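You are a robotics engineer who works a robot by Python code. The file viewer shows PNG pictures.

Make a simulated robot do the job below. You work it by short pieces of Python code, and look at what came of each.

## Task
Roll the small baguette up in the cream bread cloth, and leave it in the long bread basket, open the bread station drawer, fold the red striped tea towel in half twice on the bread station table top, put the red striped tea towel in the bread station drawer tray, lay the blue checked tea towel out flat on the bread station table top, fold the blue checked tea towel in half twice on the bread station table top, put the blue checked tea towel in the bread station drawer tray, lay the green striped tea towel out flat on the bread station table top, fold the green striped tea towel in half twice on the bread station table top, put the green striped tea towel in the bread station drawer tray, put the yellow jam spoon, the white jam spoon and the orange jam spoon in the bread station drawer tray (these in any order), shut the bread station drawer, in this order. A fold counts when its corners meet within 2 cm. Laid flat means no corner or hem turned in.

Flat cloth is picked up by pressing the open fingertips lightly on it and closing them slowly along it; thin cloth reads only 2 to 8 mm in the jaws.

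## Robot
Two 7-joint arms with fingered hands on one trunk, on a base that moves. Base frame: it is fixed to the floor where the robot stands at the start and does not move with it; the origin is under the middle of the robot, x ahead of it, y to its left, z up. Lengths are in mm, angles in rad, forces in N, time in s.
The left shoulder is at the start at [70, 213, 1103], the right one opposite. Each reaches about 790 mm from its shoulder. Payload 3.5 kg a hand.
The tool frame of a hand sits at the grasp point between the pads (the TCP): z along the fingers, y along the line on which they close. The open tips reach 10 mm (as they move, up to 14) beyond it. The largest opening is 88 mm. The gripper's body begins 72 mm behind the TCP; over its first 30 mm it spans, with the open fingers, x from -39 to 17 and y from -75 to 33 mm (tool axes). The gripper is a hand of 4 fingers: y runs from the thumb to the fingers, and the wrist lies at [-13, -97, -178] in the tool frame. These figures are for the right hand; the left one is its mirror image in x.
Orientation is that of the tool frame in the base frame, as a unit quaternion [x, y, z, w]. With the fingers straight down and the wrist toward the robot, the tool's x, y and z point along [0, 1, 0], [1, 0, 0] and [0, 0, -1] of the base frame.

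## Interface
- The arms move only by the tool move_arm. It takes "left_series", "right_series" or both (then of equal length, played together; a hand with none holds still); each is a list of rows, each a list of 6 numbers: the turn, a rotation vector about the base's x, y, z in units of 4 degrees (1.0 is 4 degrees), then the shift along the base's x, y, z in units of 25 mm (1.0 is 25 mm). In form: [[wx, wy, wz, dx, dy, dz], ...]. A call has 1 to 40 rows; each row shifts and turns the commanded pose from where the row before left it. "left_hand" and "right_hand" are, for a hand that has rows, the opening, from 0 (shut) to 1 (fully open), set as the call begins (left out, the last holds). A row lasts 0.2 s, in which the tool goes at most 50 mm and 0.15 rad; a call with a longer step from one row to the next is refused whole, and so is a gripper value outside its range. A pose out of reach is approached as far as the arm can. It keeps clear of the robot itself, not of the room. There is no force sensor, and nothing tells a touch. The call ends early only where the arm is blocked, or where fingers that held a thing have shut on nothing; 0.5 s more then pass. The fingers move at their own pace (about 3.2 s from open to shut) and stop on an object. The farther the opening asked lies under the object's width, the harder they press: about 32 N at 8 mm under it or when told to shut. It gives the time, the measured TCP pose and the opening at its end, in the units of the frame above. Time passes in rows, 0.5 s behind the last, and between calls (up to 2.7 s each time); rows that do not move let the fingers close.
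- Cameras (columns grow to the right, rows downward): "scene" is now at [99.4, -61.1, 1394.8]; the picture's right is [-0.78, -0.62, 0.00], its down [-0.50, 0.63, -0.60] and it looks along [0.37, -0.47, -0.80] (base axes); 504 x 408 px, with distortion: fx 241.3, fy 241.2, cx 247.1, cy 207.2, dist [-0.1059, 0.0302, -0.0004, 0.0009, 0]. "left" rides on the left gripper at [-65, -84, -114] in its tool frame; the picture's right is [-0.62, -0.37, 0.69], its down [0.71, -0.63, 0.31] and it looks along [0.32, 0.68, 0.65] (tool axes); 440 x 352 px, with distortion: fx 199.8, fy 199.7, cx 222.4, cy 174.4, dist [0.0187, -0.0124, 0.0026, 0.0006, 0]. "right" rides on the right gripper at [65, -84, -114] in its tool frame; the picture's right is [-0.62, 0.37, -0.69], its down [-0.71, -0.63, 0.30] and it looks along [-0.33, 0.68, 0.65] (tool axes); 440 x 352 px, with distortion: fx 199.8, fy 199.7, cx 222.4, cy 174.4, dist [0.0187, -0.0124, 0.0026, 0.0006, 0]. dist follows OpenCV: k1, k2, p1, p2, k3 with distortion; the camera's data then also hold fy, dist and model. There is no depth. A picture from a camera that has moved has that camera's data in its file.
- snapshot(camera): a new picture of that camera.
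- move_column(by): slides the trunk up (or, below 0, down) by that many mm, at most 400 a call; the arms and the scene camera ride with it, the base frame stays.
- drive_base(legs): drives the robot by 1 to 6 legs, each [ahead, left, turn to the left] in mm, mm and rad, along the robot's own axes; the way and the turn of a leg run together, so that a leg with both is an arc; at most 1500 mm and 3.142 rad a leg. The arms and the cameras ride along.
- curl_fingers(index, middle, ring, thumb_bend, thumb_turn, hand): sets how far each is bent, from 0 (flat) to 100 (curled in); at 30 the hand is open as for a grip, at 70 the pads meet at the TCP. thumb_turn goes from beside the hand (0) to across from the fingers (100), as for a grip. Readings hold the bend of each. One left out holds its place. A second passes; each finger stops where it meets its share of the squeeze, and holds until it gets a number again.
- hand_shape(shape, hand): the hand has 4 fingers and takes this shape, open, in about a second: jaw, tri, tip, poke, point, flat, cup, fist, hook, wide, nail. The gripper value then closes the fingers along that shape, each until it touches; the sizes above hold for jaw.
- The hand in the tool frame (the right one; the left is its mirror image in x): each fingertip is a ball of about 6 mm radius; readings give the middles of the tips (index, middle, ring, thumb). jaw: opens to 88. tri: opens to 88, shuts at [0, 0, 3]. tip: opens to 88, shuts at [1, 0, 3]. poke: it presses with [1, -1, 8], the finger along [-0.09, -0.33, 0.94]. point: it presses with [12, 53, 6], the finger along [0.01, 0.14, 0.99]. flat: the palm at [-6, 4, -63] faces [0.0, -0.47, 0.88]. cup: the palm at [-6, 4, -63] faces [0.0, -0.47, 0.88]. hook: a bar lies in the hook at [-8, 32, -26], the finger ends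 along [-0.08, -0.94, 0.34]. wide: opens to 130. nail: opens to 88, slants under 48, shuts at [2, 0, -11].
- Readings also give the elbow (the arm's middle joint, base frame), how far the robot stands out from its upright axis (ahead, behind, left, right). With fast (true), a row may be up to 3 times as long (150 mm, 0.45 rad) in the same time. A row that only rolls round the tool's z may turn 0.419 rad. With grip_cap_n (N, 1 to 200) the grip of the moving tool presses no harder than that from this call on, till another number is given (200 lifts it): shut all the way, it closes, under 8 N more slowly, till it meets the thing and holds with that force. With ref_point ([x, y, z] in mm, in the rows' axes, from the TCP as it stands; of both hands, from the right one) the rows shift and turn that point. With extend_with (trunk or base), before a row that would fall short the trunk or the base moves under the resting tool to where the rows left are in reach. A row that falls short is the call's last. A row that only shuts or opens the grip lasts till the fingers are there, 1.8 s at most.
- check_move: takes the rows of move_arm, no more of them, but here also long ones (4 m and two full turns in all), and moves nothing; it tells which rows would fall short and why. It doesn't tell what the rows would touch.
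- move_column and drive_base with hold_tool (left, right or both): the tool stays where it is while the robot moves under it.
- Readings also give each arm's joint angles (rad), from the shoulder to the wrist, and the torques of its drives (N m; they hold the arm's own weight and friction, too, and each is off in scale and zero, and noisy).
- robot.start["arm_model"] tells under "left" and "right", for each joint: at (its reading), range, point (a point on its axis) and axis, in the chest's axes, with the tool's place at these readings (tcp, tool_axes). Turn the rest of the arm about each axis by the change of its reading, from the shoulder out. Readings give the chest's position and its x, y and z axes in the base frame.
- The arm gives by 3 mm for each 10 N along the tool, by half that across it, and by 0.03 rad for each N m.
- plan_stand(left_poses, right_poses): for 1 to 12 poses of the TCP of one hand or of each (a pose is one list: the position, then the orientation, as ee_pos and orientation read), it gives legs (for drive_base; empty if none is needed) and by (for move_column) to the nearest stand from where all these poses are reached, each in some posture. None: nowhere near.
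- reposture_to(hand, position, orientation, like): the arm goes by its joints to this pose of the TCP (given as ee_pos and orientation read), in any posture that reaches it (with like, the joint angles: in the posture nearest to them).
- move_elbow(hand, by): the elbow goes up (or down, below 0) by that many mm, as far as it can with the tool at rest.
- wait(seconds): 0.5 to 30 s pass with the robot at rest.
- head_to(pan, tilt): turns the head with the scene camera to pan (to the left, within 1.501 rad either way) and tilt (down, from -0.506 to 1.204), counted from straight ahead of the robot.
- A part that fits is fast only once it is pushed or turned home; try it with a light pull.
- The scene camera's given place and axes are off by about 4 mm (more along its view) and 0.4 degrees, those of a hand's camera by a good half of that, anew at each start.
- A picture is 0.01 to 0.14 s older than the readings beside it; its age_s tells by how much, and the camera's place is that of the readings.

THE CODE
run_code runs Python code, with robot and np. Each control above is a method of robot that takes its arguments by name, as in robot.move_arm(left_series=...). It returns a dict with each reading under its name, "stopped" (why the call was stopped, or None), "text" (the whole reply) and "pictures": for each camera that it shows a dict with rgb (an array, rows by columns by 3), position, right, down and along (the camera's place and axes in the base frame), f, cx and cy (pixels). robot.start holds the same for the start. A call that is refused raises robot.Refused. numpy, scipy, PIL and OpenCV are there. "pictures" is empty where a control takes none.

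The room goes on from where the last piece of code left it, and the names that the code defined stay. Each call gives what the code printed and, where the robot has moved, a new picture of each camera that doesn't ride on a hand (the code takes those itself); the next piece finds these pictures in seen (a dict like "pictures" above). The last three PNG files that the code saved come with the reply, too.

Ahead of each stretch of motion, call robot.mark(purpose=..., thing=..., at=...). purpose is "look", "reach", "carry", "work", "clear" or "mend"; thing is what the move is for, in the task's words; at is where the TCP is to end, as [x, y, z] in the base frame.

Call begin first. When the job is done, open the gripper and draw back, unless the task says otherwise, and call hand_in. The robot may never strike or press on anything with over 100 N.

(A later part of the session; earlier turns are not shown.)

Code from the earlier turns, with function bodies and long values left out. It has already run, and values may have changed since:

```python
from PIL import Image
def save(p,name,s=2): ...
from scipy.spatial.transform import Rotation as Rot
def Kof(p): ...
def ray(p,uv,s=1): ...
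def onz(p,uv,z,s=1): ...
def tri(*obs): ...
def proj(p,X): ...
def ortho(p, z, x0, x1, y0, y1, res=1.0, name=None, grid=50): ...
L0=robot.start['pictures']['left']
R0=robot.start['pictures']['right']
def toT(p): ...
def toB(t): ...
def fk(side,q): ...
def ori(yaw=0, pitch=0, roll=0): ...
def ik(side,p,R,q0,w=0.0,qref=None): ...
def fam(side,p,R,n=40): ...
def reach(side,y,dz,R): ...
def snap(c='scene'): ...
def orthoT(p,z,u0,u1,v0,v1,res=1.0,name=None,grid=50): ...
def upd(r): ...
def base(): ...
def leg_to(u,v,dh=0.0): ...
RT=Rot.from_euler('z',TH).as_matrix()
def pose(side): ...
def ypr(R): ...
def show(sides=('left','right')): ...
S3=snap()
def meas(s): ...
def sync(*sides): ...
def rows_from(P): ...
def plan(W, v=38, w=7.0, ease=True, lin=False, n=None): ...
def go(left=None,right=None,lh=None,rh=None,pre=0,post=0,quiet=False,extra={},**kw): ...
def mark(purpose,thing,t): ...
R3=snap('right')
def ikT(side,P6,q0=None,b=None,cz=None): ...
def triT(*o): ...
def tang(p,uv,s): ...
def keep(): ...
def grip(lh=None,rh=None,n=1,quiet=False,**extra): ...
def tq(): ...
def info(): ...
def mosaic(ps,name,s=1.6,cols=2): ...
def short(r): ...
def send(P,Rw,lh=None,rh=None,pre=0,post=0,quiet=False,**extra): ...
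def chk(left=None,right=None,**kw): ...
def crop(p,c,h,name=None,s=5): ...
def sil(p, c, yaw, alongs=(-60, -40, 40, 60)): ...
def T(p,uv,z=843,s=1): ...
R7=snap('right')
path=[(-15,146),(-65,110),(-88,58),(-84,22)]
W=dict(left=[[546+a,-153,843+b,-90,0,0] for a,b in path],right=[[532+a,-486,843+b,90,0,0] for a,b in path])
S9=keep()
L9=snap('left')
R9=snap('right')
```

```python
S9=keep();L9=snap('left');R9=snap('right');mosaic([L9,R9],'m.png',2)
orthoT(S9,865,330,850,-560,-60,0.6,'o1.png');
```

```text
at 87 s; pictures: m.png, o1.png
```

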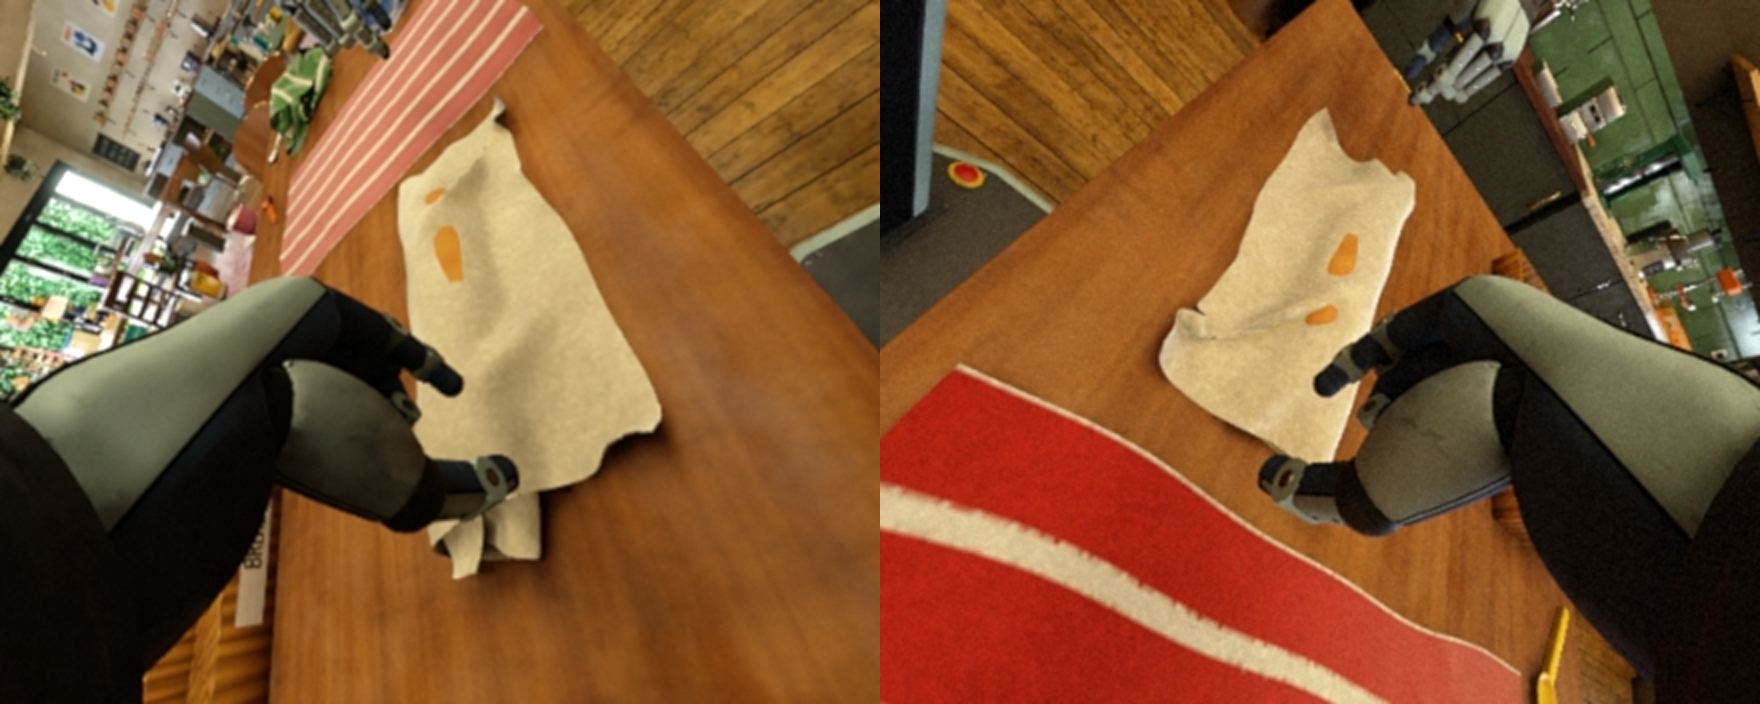

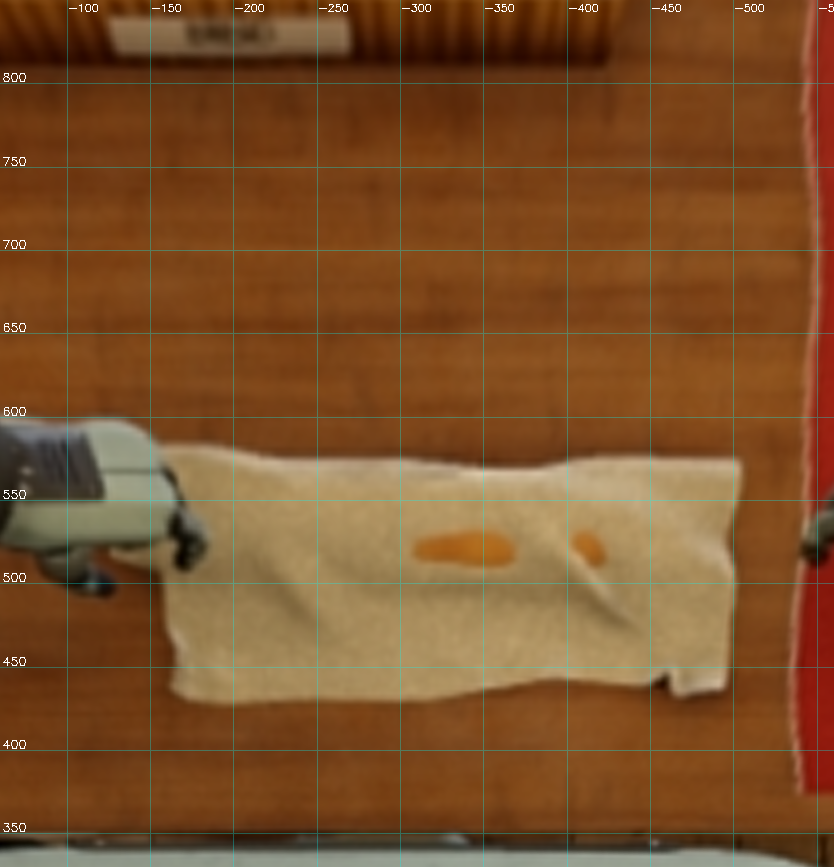

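```python
for cz in (1227,1160,1100,1050):
    print(cz,[(P[0],P[4],round(ikT('left',P,cz=cz)[1]),round(ikT('left',P,cz=cz)[0][3],2)) for P in ([945,-196,925,0,20,0],[935,-196,925,0,12,0],[895,-196,872,0,12,0],[895,-196,872,0,0,0])])
a=orthoT(L9,875,380,650,-560,-60,0.6);b=orthoT(R9,875,380,650,-560,-60,0.6);Image.fromarray(np.vstack([a,b])).save('o1.png')
W=dict(left=[[520,-240,955,-35,0,0],[527,-306,925,0,0,0]],right=[[520,-580,980,55,0,0],[560,-620,1000,30,0,0]])
chk(**W); chk(left=W['left']+[[527,-306,863,0,0,0],[560,-290,960,0,0,0]])
```

```text
1227 [(945, 20, 0, np.float64(0.21)), (935, 12, 3, np.float64(0.2)), (895, 12, 0, np.float64(0.64)), (895, 0, 5, np.float64(0.2))]
1160 [(945, 20, 0, np.float64(0.6)), (935, 12, 0, np.float64(0.46)), (895, 12, 0, np.float64(0.86)), (895, 0, 0, np.float64(0.47))]
1100 [(945, 20, 0, np.float64(0.69)), (935, 12, 0, np.float64(0.54)), (895, 12, 0, np.float64(0.95)), (895, 0, 0, np.float64(0.59))]
1050 [(945, 20, 0, np.float64(0.69)), (935, 12, 0, np.float64(0.54)), (895, 12, 0, np.float64(0.97)), (895, 0, 0, np.float64(0.61))]
12 rows: every row is in reach
17 rows: every row is in reach
at 87 s; pictures: scene, o1.png
```

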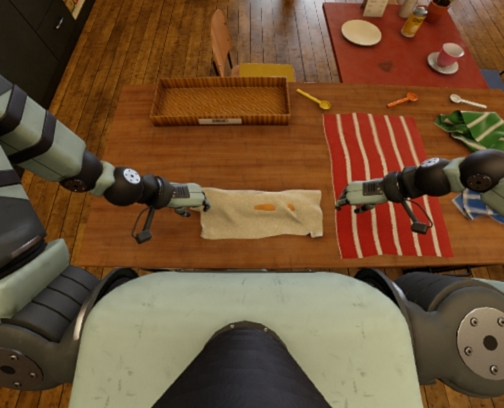

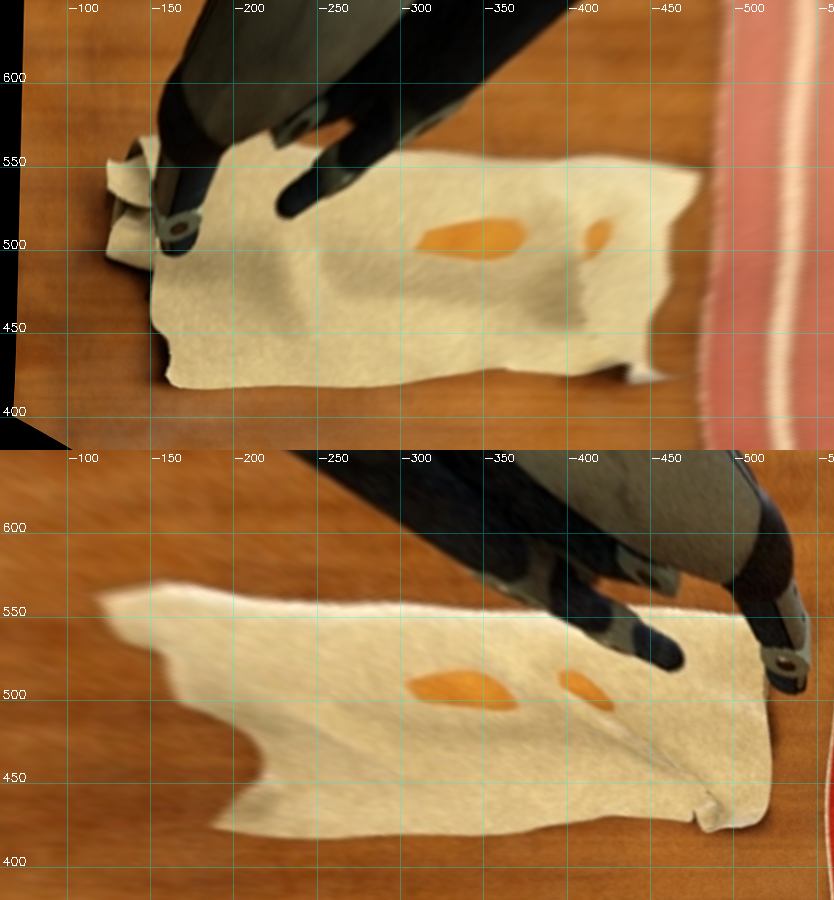

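```python
mark("reach","small baguette rolled in the cream bread cloth",[523,-306,863])
upd(robot.hand_shape(shape='jaw',hand='left')); sync()
W=dict(left=[[520,-240,955,-35,0,0],[523,-306,925,0,0,0]],right=[[540,-580,985,55,0,0],[590,-620,1010,30,0,0]])
go(**W,lh=1.0,quiet=True)
L7=snap('left')
go(left=[[523,-306,863,0,0,0]],v=20)
L8=snap('left')
grip(lh=0.45,grip_cap_n=15)
L9=snap('left');R9=snap('right');mosaic([L7,L8,L9,R9],'m.png')
```

```text
t 94.0 stopped None base [ 165.3  -287.74   -0.  ] chest z 1227.3
  left [ 522.9 -305.5  862.8] ypr [-0.1  0.2  0.1] gap 82.7 bend [30.0, 30.0, 30.0, 33.0, 98.0] elbow [ 502. -200. 1266.] q [ 1.78 -0.36  0.85  2.04  1.26  0.61  0.88]
   err left [-0.1  0.5 -0.2 -0.1  0.2  0.1]
t 95.5 stopped None base [ 165.3  -287.74   -0.  ] chest z 1227.3
  left [ 523.1 -304.9  863.6] ypr [-0.1  0.1  0.1] gap 56.5 bend [42.0, 42.0, 43.0, 48.0, 99.0] elbow [ 502. -200. 1267.] q [ 1.78 -0.36  0.86  2.04  1.26  0.61  0.88]
   tips [[-4.4, 36.7, 3.4], [9.9, 37.0, 3.0], [23.0, 36.9, 0.5], [-0.7, -35.3, 2.6]] err [ 0.1  1.1  0.6 -0.1  0.1  0.1]
at 96 s; pictures: scene, m.png
```

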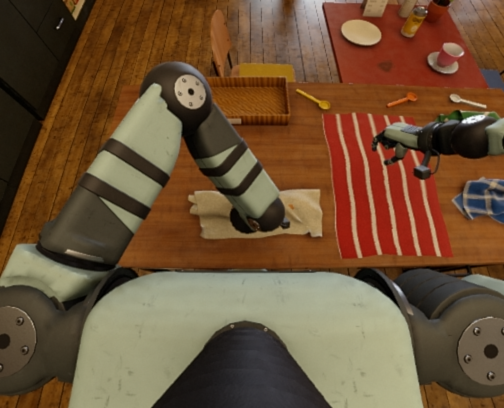

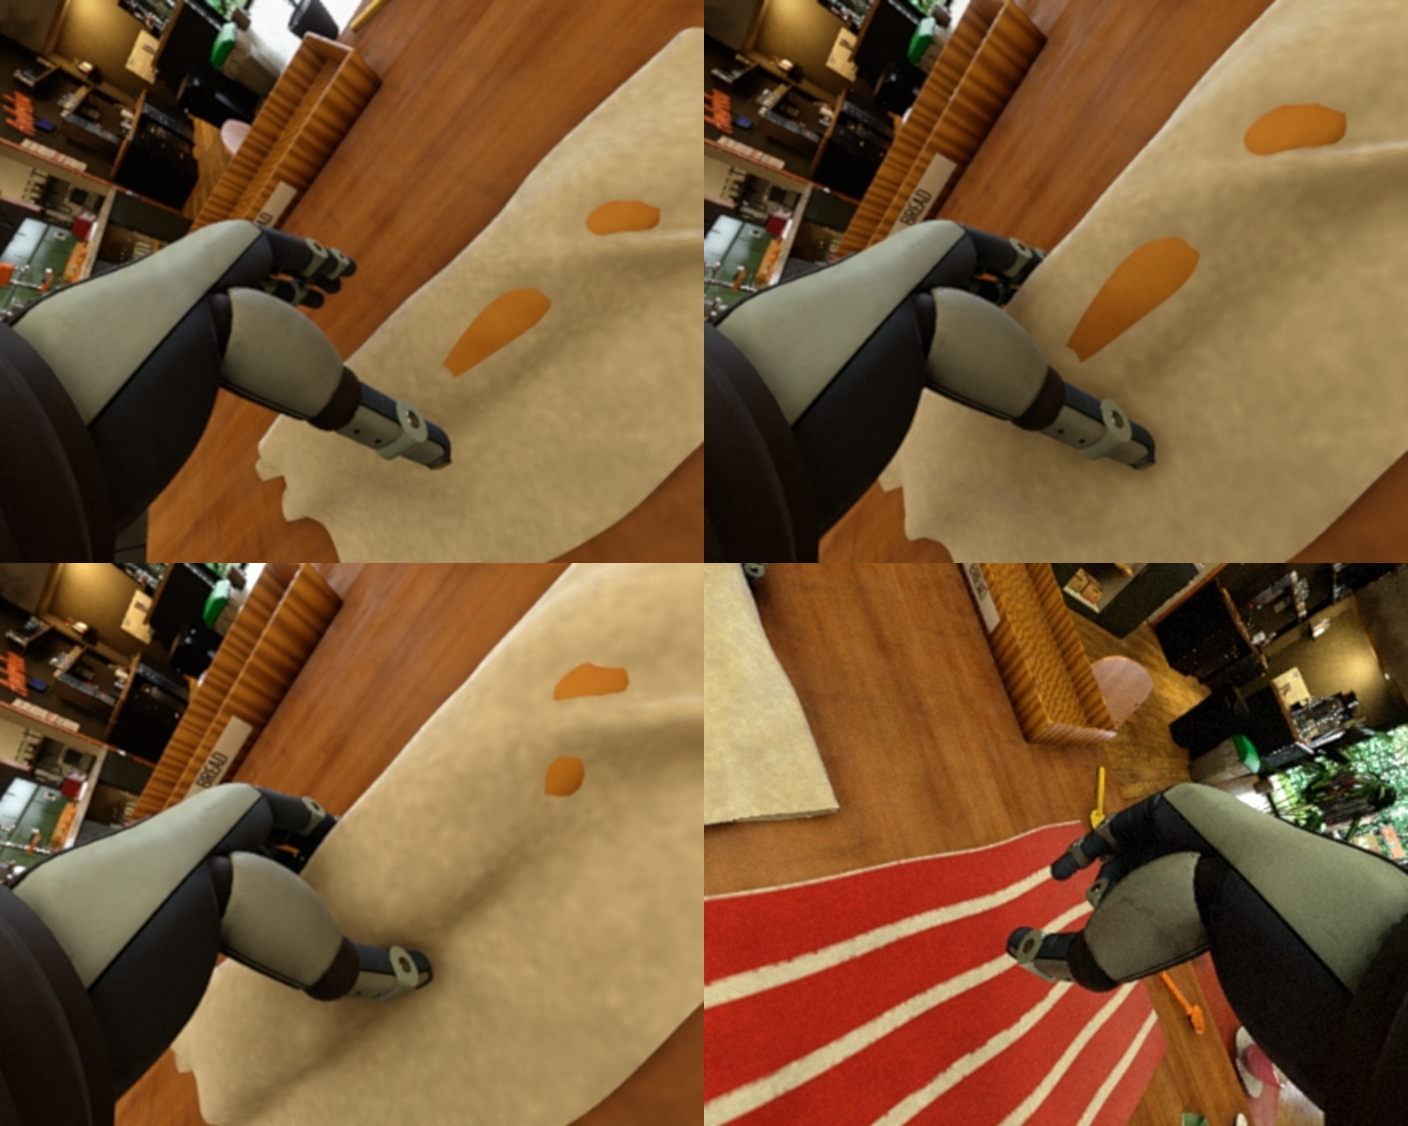

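```python
mark("carry","small baguette rolled in the cream bread cloth",[895,-196,872])
W=dict(left=[[530,-304,900,0,0,0],[610,-270,1000,0,0,0],[720,-230,1050,0,4,0]])
if chk(**W,v=28): go(**W,v=28)
upd(robot.move_column(by=-70)); sync(); show()
S9=keep();L9=snap('left');R9=snap('right');mosaic([L9,R9],'m.png',2)
orthoT(S9,975,550,1000,-460,40,0.6,'o1.png');
```

```text
12 rows: every row is in reach
t 98.6 stopped None base [ 165.3  -287.74   -0.  ] chest z 1226.1
  left [ 720.5 -229.3 1049.4] ypr [-0.2  4.1  0.2] gap 56.5 bend [42.0, 42.0, 43.0, 48.0, 99.0] elbow [ 487.  -29. 1375.] q [ 2.16  0.24  0.98  1.8   0.99  0.26 -0.06]
   err left [ 0.5  0.7 -0.6 -0.2  0.1  0.2]
t 100.3 stopped None base [ 165.3  -287.74   -0.  ] chest z 1156.4
  left [ 720.4 -229.   980.4] ypr [-0.2  4.1  0.1] gap 56.3 bend [42.0, 42.0, 43.0, 48.0, 99.0] elbow [ 488.  -27. 1304.] q [ 2.15  0.25  1.    1.8   1.    0.26 -0.06]
  right [ 589.6 -620.4  940.8] ypr [30.3  0.1  0.1] gap 34.0 bend [56.0, 93.0, 95.0, 55.0, 100.0] elbow [ 270. -796. 1161.] q [ 1.83  1.55  1.4   2.13  0.99 -0.01 -1.5 ]
at 101 s; pictures: scene, m.png, o1.png
```

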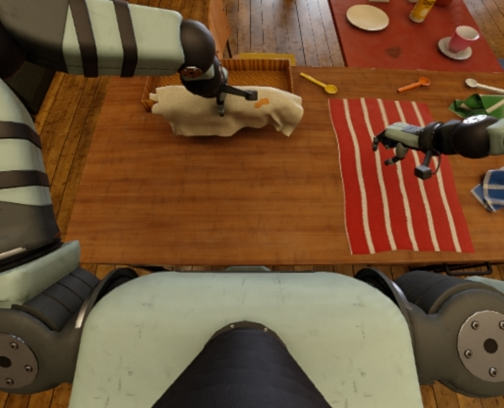

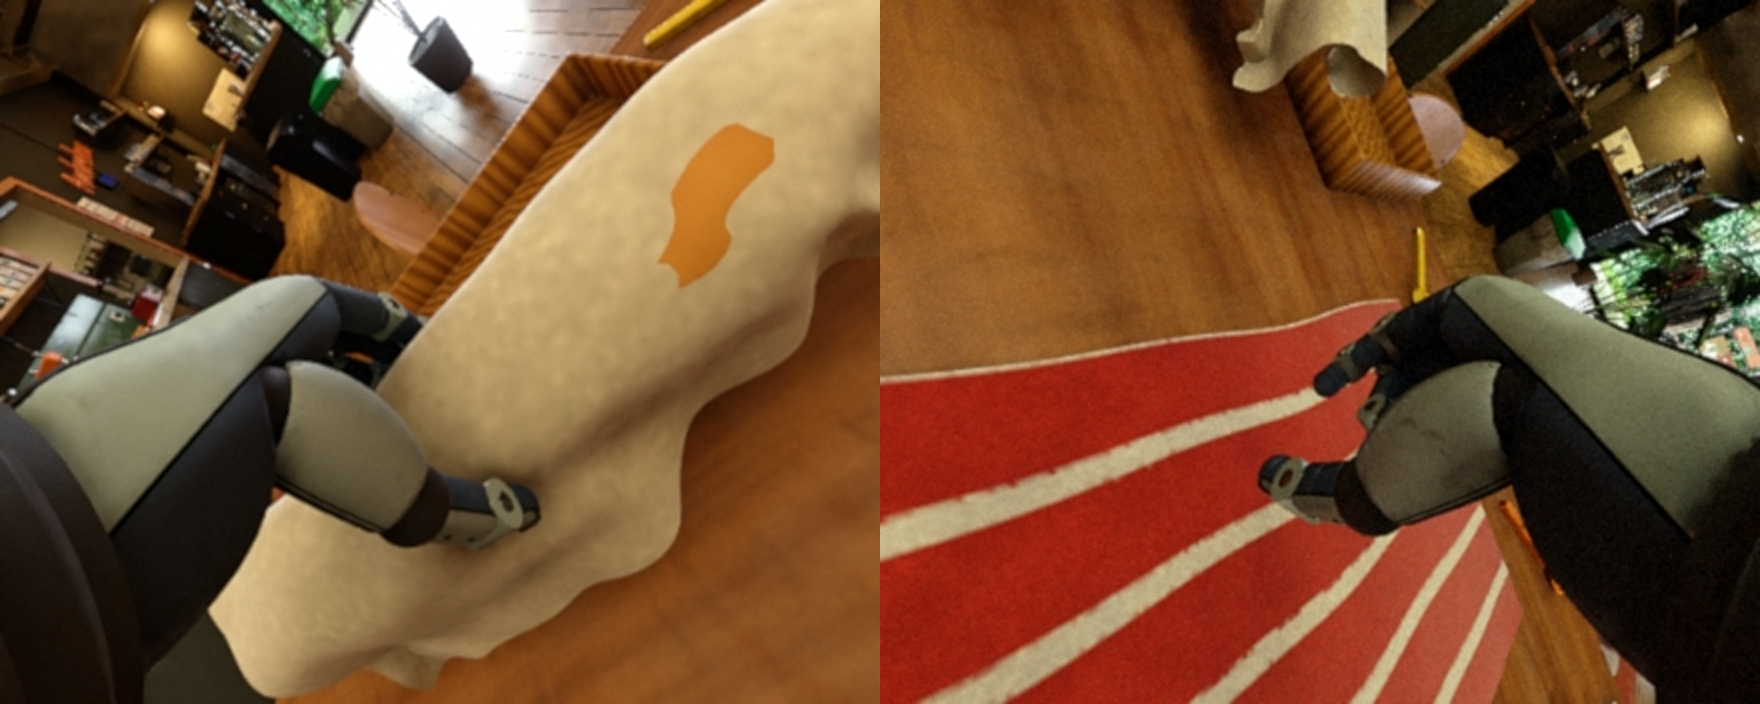

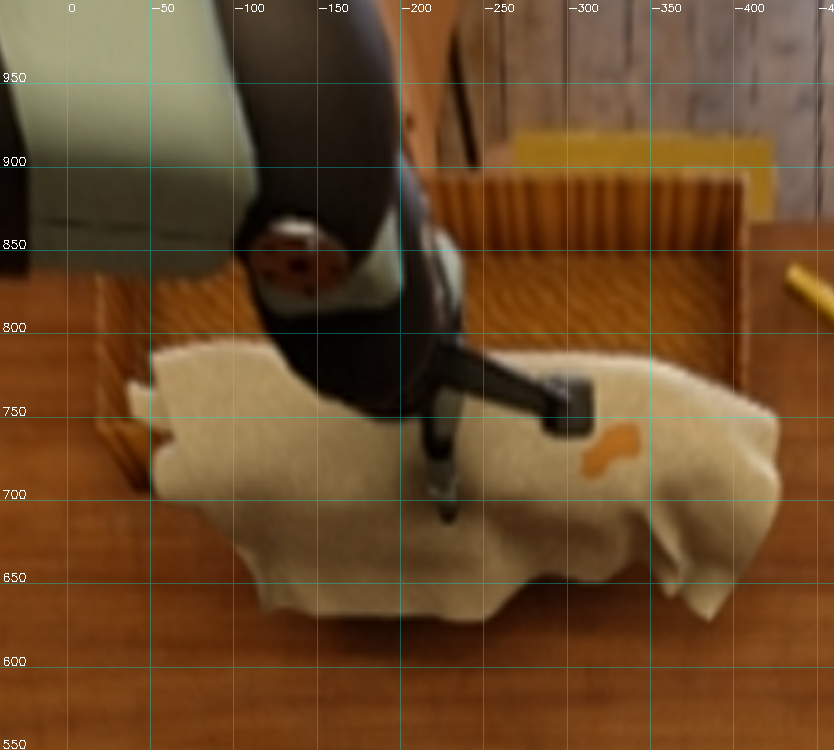

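```python
W=dict(left=[[830,-207,995,0,10,0],[925,-200,975,0,18,0],[943,-200,925,0,20,0],[915,-200,892,0,13,0],[893,-200,875,0,5,0]])
if chk(**W,v=22): go(**W,v=22)
S9=keep();L9=snap('left');R9=snap('right');mosaic([L9,R9],'m.png',2)
orthoT(S9,880,750,1100,-460,60,0.6,'o1.png');
```

```text
17 rows: every row is in reach
t 106.0 stopped None base [ 165.3  -287.74   -0.  ] chest z 1156.5
  left [ 893.  -200.2  874. ] ypr [-0.2  5.5 -0.1] gap 56.3 bend [42.0, 42.0, 43.0, 48.0, 99.0] elbow [ 531. -101. 1165.] q [ 1.67 -0.02  0.75  0.7   0.58 -0.06 -0.53]
   err left [-0.  -0.2 -1.  -0.2  0.5 -0.1]
at 106 s; pictures: scene, m.png, o1.png
```

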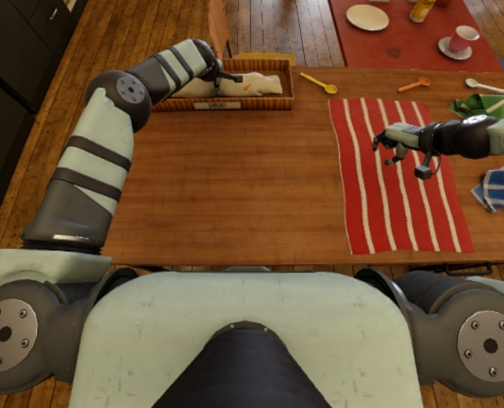

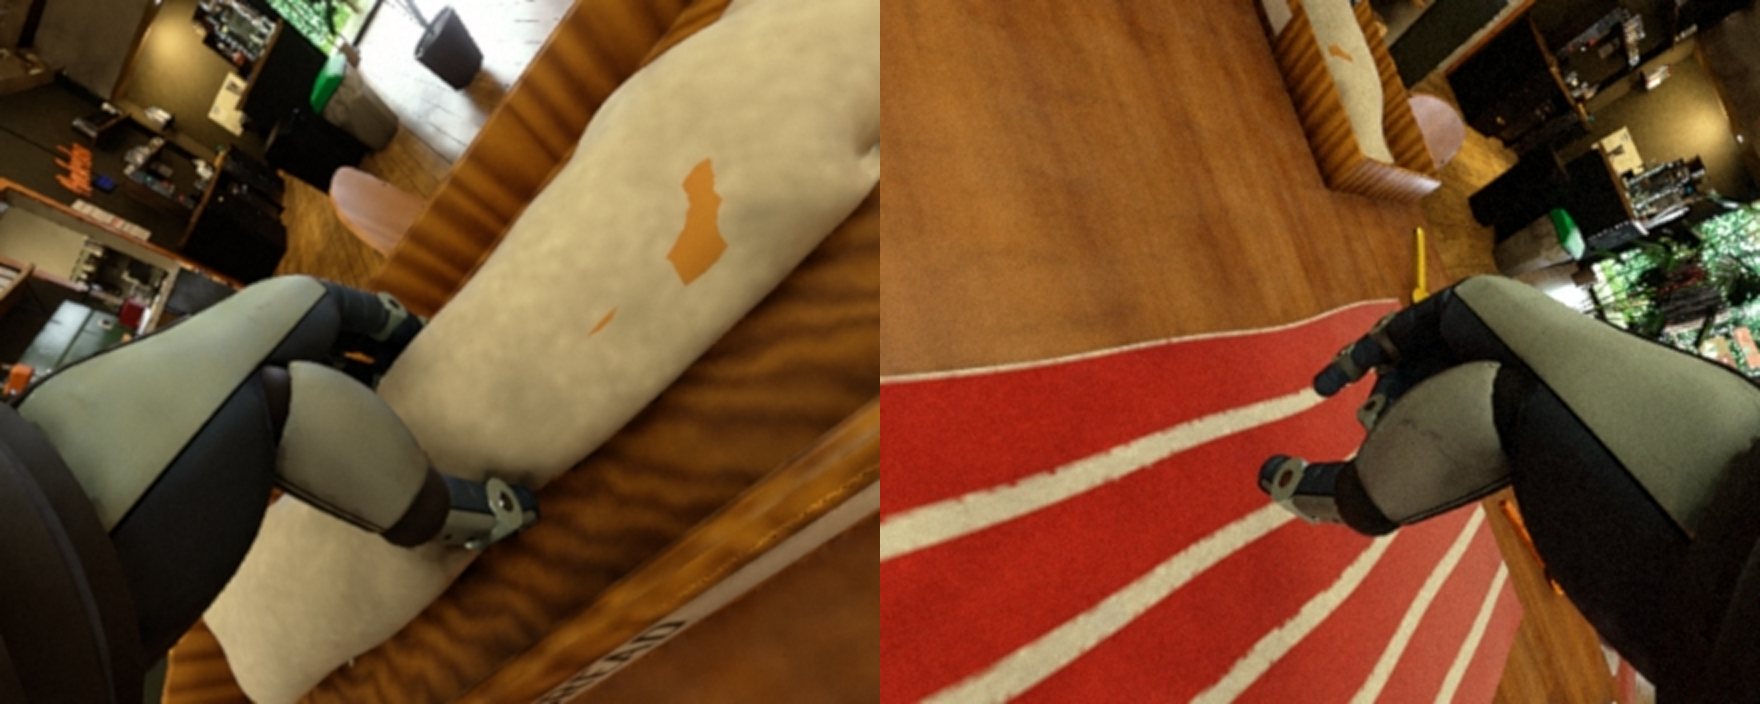

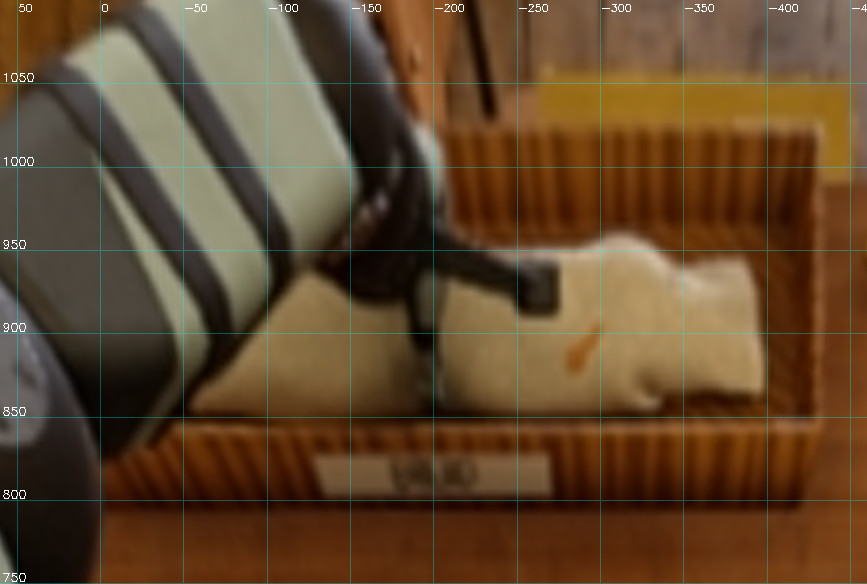

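```python
go(left=[[891,-200,868,0,2,0]],v=10)
mark("clear","small baguette rolled in the cream bread cloth",[760,-200,1000])
grip(lh=0.88,quiet=True)
go(left=[[891,-200,900,0,3,0],[870,-200,965,0,5,0],[720,-130,1020,-10,0,0]],v=30)
S9=keep();L9=snap('left');R9=snap('right');mosaic([L9,R9],'m.png',2)
orthoT(S9,880,750,1100,-460,60,0.6,'o1.png');
```

```text
t 106.6 stopped None base [ 165.3  -287.74   -0.  ] chest z 1156.7
  left [ 891.8 -199.9  871.5] ypr [ 0.   2.5 -0.1] gap 55.6 bend [42.0, 42.0, 43.0, 49.0, 99.0] elbow [ 530. -116. 1153.] q [ 1.63 -0.06  0.72  0.57  0.61 -0.18 -0.55]
   err left [ 0.8  0.1  3.5  0.   0.5 -0.1]
t 112.2 stopped None base [ 165.3  -287.74   -0.  ] chest z 1156.6
  left [ 719.  -129.7 1018.8] ypr [-9.8 -0.1  0.2] gap 77.7 bend [35.0, 34.0, 35.0, 35.0, 98.0] elbow [ 439.   71. 1314.] q [ 2.3   0.6   0.9   1.85  0.86  0.06 -0.52]
   err left [-1.   0.3 -1.2  0.2 -0.1  0.2]
at 112 s; pictures: scene, m.png, o1.png
```

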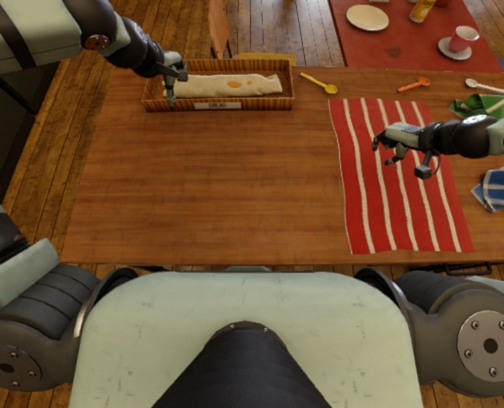

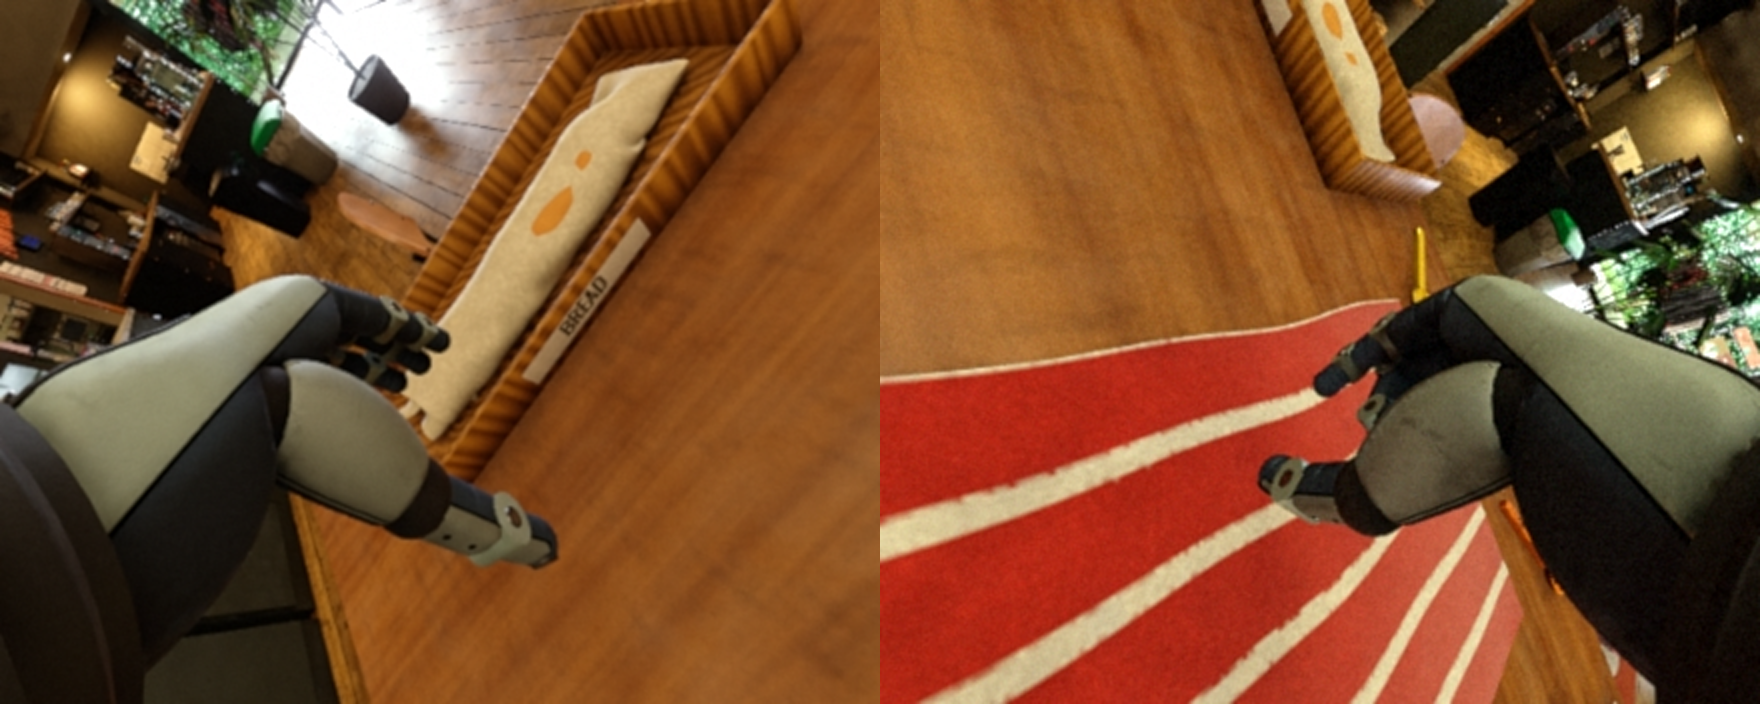

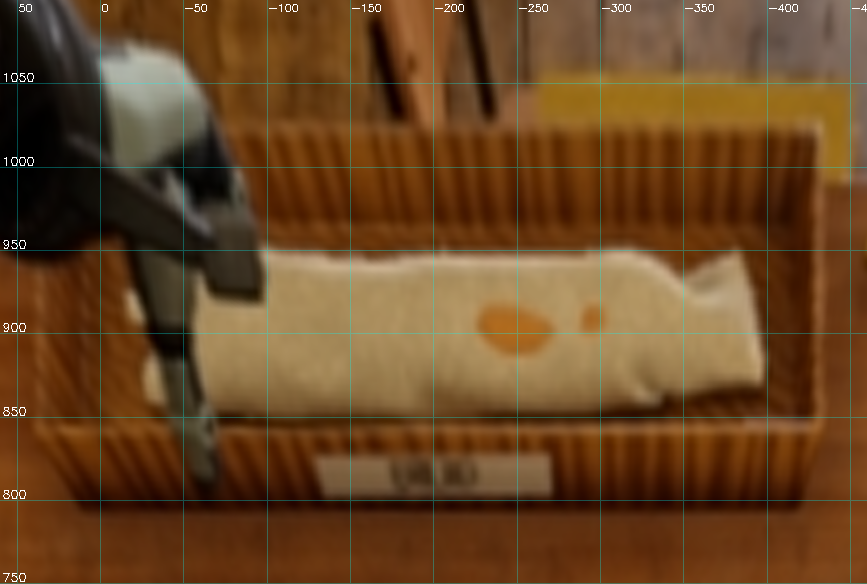

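```python
MOUNT={}
for s,p in (('left',L0),('right',R0)):
    st=robot.start; Rt=Rot.from_quat(st[s+'_orientation']).as_matrix(); t=np.array(st[s+'_ee_pos'])
    MOUNT[s]={k:(Rt.T@(p[k]-t) if k=='position' else Rt.T@p[k]) for k in ('position','right','down','along')}
def vcam(s,P6):
    q=dict(L0); R=RT@ori(*P6[3:])
    for k in ('right','down','along'): q[k]=R@MOUNT[s][k]
    q['position']=toB(np.array(P6[:3],float))+R@MOUNT[s]['position']; return q
cl=vcam('left',[461.3,-154,865.5,-90,0.1,-0.1]);cr=vcam('right',[448.4,-485.5,865.7,89.9,0.2,0])
for c,uvs in ((cl,[(810,2),(838,228),(845,2),(860,235)]),(cr,[(155,2),(98,220),(120,2),(82,222)])):
    for uv in uvs:
        o,d=ray(c,uv,2);o=toT(o)-[165.3,-287.7,0];d=toT(d)
        print(uv,o.round(),[ (x,(o+d*(x-o[0])/d[0])[1:].round().tolist()) for x in (100,50,0,-50,-100)])
save(R3,'a.png',3)
crop(S3,(440,245),64,'b.png',8); crop(R0,(220,300),60,'c.png',8);
```

```text
(810, 2) [232. 219. 980.] [(100, [83.0, 827.0]), (50, [32.0, 768.0]), (0, [-20.0, 710.0]), (-50, [-71.0, 652.0]), (-100, [-123.0, 594.0])]
(838, 228) [232. 219. 980.] [(100, [83.0, 656.0]), (50, [31.0, 532.0]), (0, [-20.0, 409.0]), (-50, [-72.0, 286.0]), (-100, [-123.0, 163.0])]
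(845, 2) [232. 219. 980.] [(100, [96.0, 828.0]), (50, [50.0, 770.0]), (0, [3.0, 712.0]), (-50, [-43.0, 654.0]), (-100, [-90.0, 596.0])]
(860, 235) [232. 219. 980.] [(100, [96.0, 658.0]), (50, [50.0, 536.0]), (0, [4.0, 414.0]), (-50, [-43.0, 292.0]), (-100, [-89.0, 170.0])]
(155, 2) [ 218. -282.  979.] [(100, [-128.0, 838.0]), (50, [-64.0, 779.0]), (0, [1.0, 719.0]), (-50, [66.0, 660.0]), (-100, [131.0, 601.0])]
(98, 220) [ 218. -282.  979.] [(100, [-128.0, 670.0]), (50, [-63.0, 540.0]), (0, [2.0, 409.0]), (-50, [67.0, 278.0]), (-100, [132.0, 148.0])]
(120, 2) [ 218. -282.  979.] [(100, [-144.0, 839.0]), (50, [-86.0, 780.0]), (0, [-27.0, 721.0]), (-50, [31.0, 662.0]), (-100, [89.0, 603.0])]
(82, 222) [ 218. -282.  979.] [(100, [-140.0, 677.0]), (50, [-80.0, 549.0]), (0, [-20.0, 422.0]), (-50, [41.0, 294.0]), (-100, [101.0, 166.0])]
at 112 s; pictures: a.png, b.png, c.png
```

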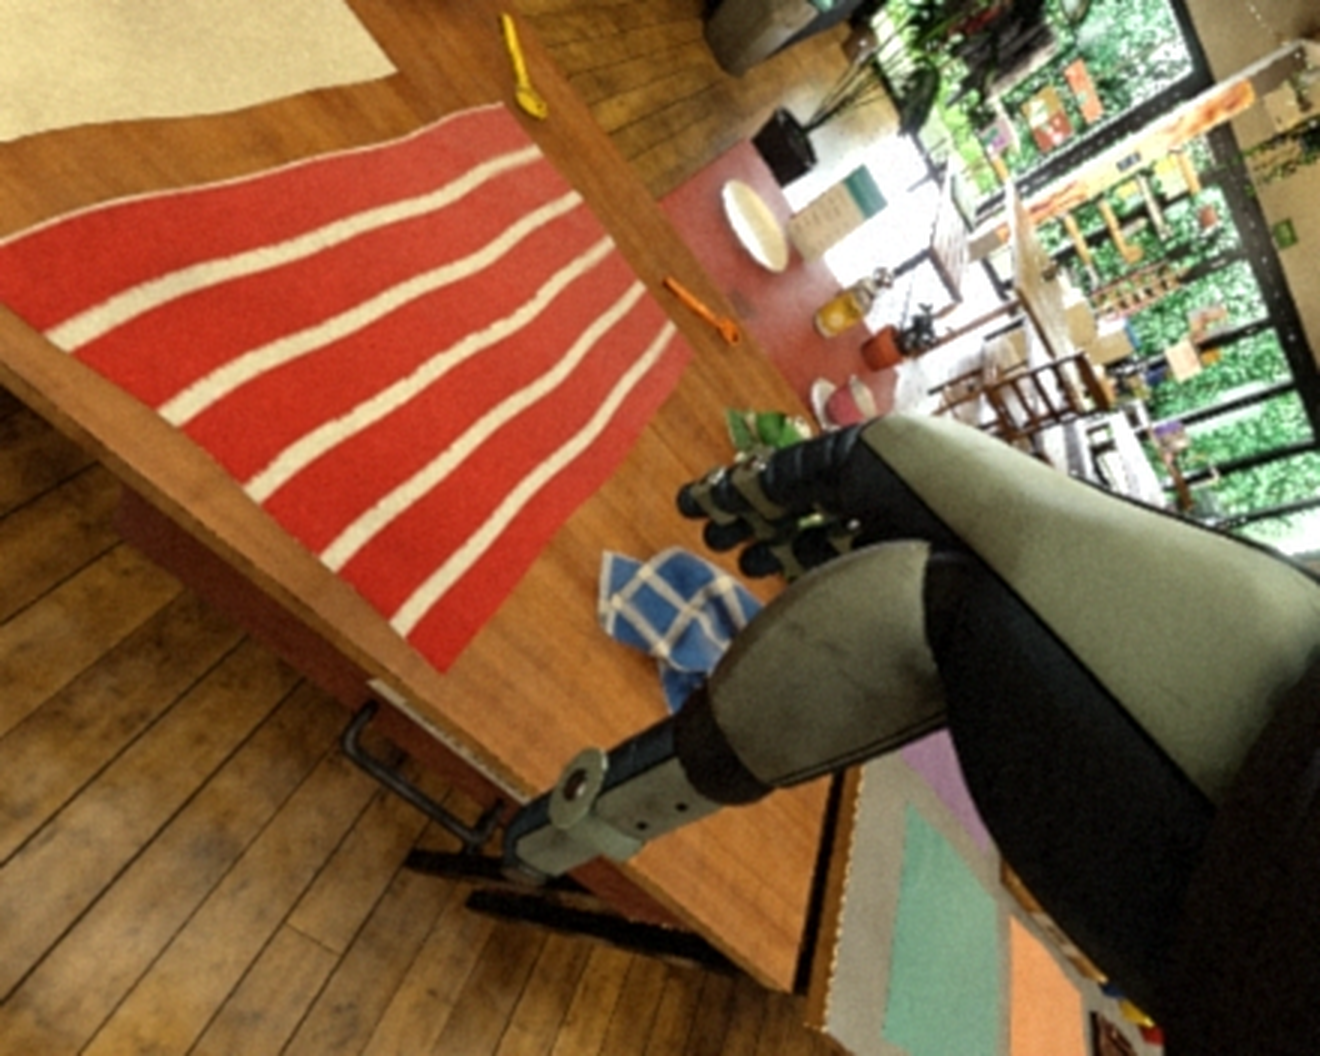

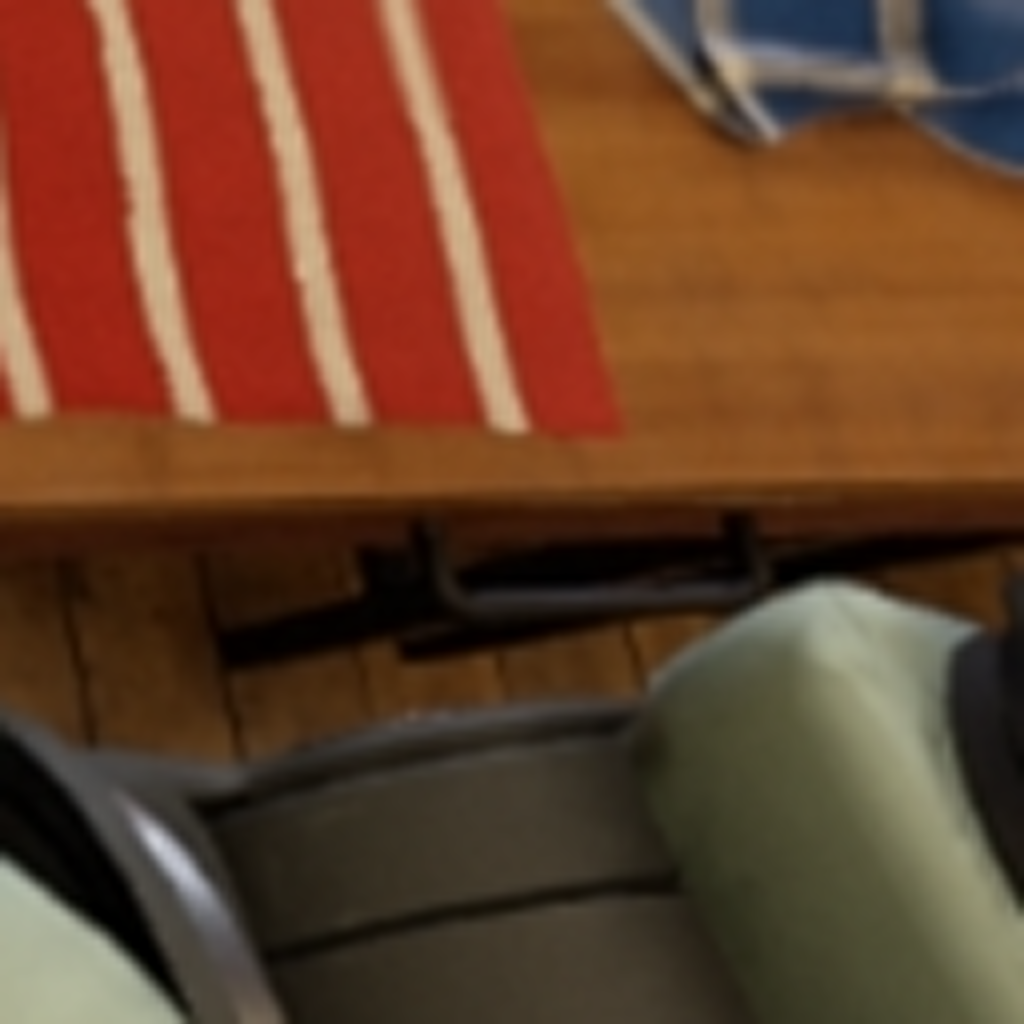

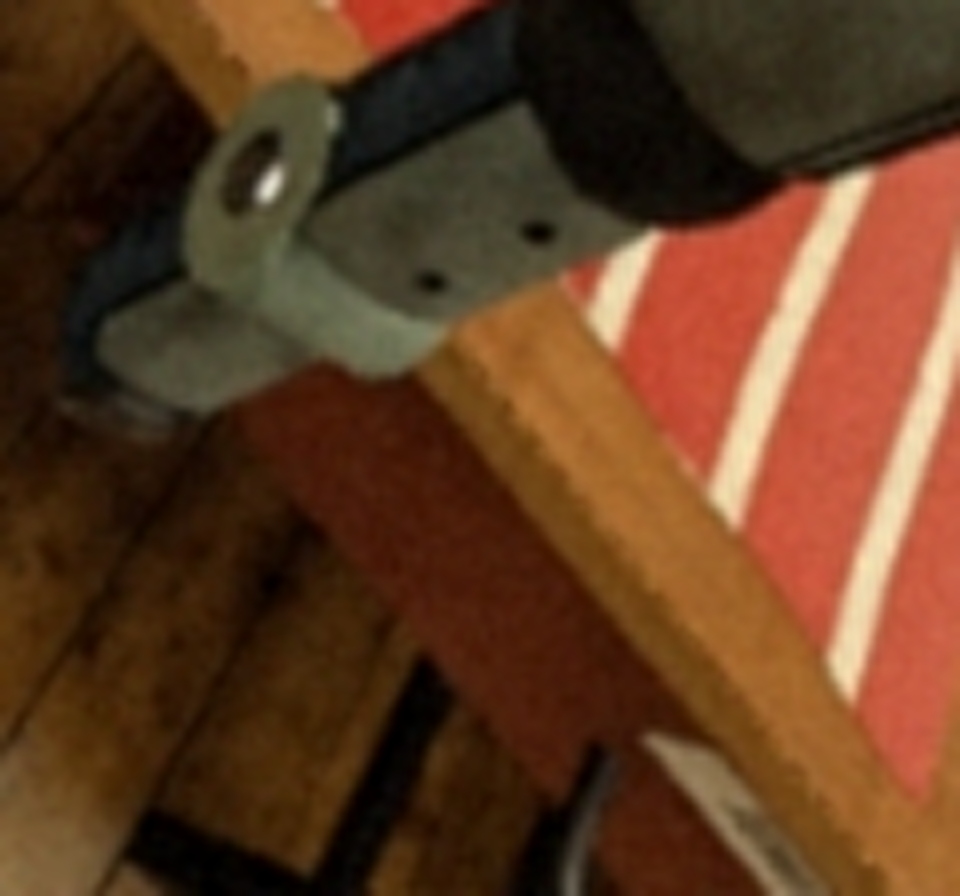

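```python
def cc(o,uv,s): return (o[0]+(uv[0]+0.5)/s-0.5,o[1]+(uv[1]+0.5)/s-0.5)
o=(376,181)
for a,b in [((352,745),(455,600)),((478,842),(762,590)),((370,706),(425,520)),((497,808),(738,515))]:
    print(triT((R3,a,3),(S3,cc(o,b,8),1)))
o0=(160,240)
print('label',triT((R3,(369,682),3),(R0,cc(o0,(643,735),8),1)),'root',triT((R3,(370,706),3),(R0,cc(o0,(600,750),8),1)))
def onu(p,uv,u,s=1):
    o,d=ray(p,uv,s);o=toT(o);d=toT(d);return (o+d*(u-o[0])/d[0]).round(1)
for u in (345,360):
    print(u,'front bl',onu(R3,(115,525),u,3),'bottom',onu(R3,(300,675),u,3),onu(R3,(640,925),u,3),'right',onu(R3,(680,925),u,3),'R0',onu(R0,cc(o0,(400,620),8),u))
print('table edge',T(R3,(0,315),842,3),T(R3,(440,690),842,3),T(R3,(790,985),842,3))
orthoT(S3,843,300,1080,-1400,-700,0.7,'o1.png');
```

```text
(array([ 328.6, -893.6,  727.4]), [6.8, 6.8])
(array([  326.4, -1027.2,   731.6]), [8.5, 8.5])
(array([ 358.9, -884.9,  731.5]), [9.0, 9.0])
(array([  357.3, -1029. ,   728.4]), [9.7, 9.7])
label (array([ 350.9, -863.4,  768.7]), [0.9, 0.9]) root (array([ 349.5, -881.7,  737.5]), [1.5, 1.5])
345 front bl [ 345.  -672.2  725.9] bottom [ 345.  -830.8  703. ] [  345.  -1231.2   718.1] right [  345.  -1210.8   792.6] R0 [ 345.  -823.4  700.7]
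360 front bl [ 360.  -661.4  669.3] bottom [ 360.  -837.1  643.9] [  360.  -1280.6   660.7] right [  360.  -1258.    743.2] R0 [ 360.  -856.2  660.1]
table edge [ 359.6 -580.5  842. ] [ 352.9 -889.5  842. ] [  347.5 -1312.6   842. ]
at 112 s; pictures: o1.png
```

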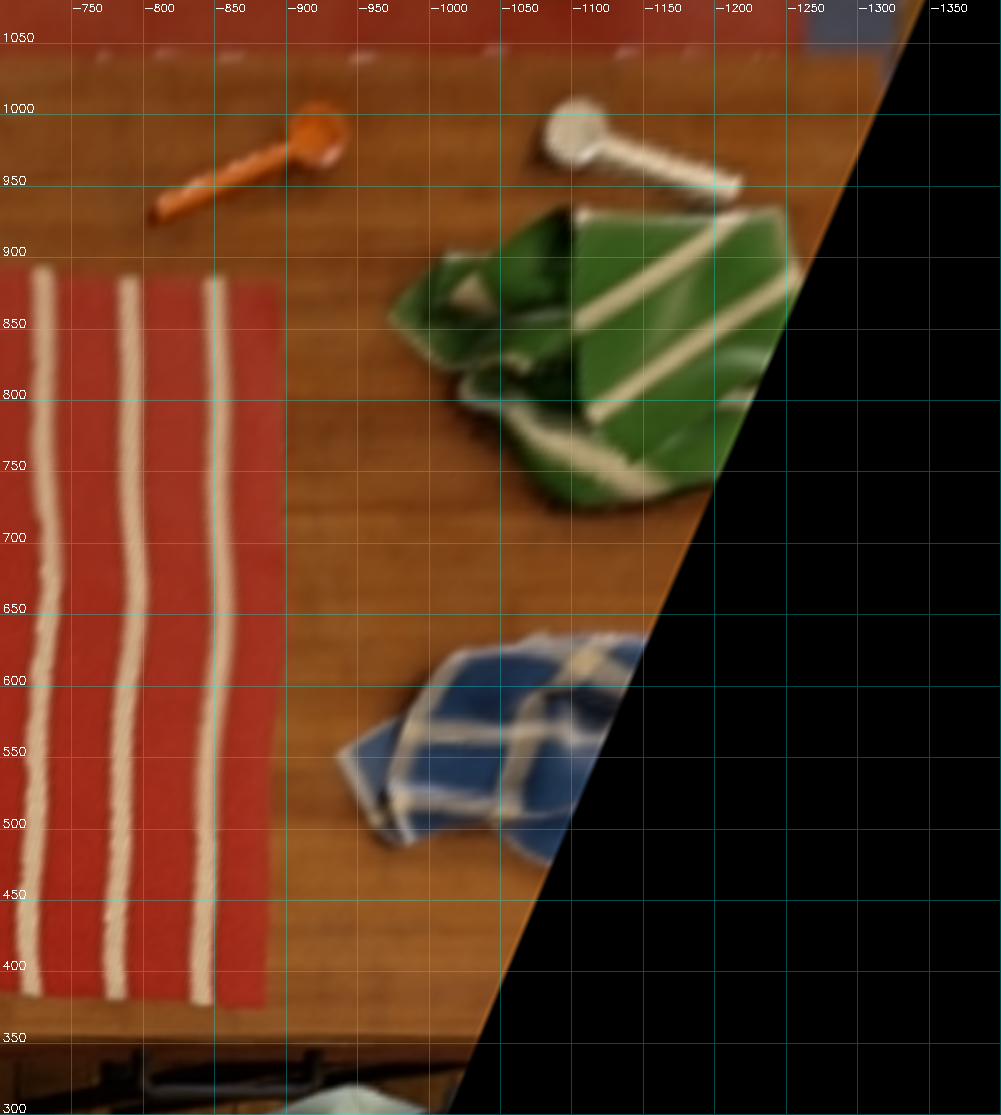

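```python
def ikpath(side,Ps,b,cz,q0=None,verbose=True):
    q=q0; out=[]
    for P in Ps:
        q,e=ikT(side,P,q,b=b,cz=cz); out.append((q,e))
    if verbose:
        for P,(q,e) in zip(Ps,out): print('  ',P,'err',round(e),q.round(2))
    return out
for b,cz in (((-200,-640,0),1156),((-260,-680,0),1156),((-260,-680,0),1080)):
  for pitch in (50,65):
    print(b,cz,pitch)
    ikpath('right',[[u,-958,732,0,pitch,0] for u in (325,170,20)],b,cz,q0=np.array([1.2,0.8,-0.2,1.5,0,1.2,-0.6]))
```

```text
(-200, -640, 0) 1156 50
   [325, -958, 732, 0, 50, 0] err 0 [ 1.28  0.05 -0.41  1.45 -0.38  1.69  0.03]
   [170, -958, 732, 0, 50, 0] err 35 [ 1.24  0.08 -0.3   1.84 -0.    1.99  0.31]
   [20, -958, 732, 0, 50, 0] err 110 [ 1.15  0.08 -0.3   2.07 -0.    1.99  0.31]
(-200, -640, 0) 1156 65
   [325, -958, 732, 0, 65, 0] err 0 [ 1.11  0.12 -0.3   1.19 -0.31  1.88  0.01]
   [170, -958, 732, 0, 65, 0] err 75 [ 1.16  0.14 -0.23  1.64 -0.    1.99  0.28]
   [20, -958, 732, 0, 65, 0] err 153 [ 1.11  0.14 -0.24  1.93 -0.    1.99  0.3 ]
(-260, -680, 0) 1156 50
   [325, -958, 732, 0, 50, 0] err 0 [ 1.31  0.09 -0.24  1.27 -0.47  1.48 -0.21]
   [170, -958, 732, 0, 50, 0] err 3 [ 1.27  0.05 -0.2   1.75 -0.    1.99  0.2 ]
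   [20, -958, 732, 0, 50, 0] err 83 [ 1.24  0.04 -0.21  2.05 -0.    1.99  0.21]
(-260, -680, 0) 1156 65
   [325, -958, 732, 0, 65, 0] err 0 [ 1.11  0.11 -0.19  0.99 -0.36  1.67 -0.13]
   [170, -958, 732, 0, 65, 0] err 43 [ 1.17  0.09 -0.15  1.53 -0.    1.99  0.18]
   [20, -958, 732, 0, 65, 0] err 126 [ 1.19  0.08 -0.17  1.91 -0.    1.99  0.2 ]
(-260, -680, 0) 1080 50
   [325, -958, 732, 0, 50, 0] err 0 [ 1.57 -0.01 -0.35  1.6  -0.45  1.55 -0.1 ]
   [170, -958, 732, 0, 50, 0] err 15 [ 1.53 -0.01 -0.25  2.07 -0.    1.99  0.26]
   [20, -958, 732, 0, 50, 0] err 94 [ 1.53 -0.03 -0.26  2.41 -0.01  1.99  0.26]
(-260, -680, 0) 1080 65
   [325, -958, 732, 0, 65, 0] err 0 [ 1.41  0.04 -0.27  1.42 -0.3   1.8  -0.03]
   [170, -958, 732, 0, 65, 0] err 58 [ 1.5   0.04 -0.2   1.95 -0.    1.99  0.21]
   [20, -958, 732, 0, 65, 0] err 138 [ 1.54  0.02 -0.23  2.33 -0.    1.99  0.23]
at 112 s; pictures: none, as the robot has not moved
```

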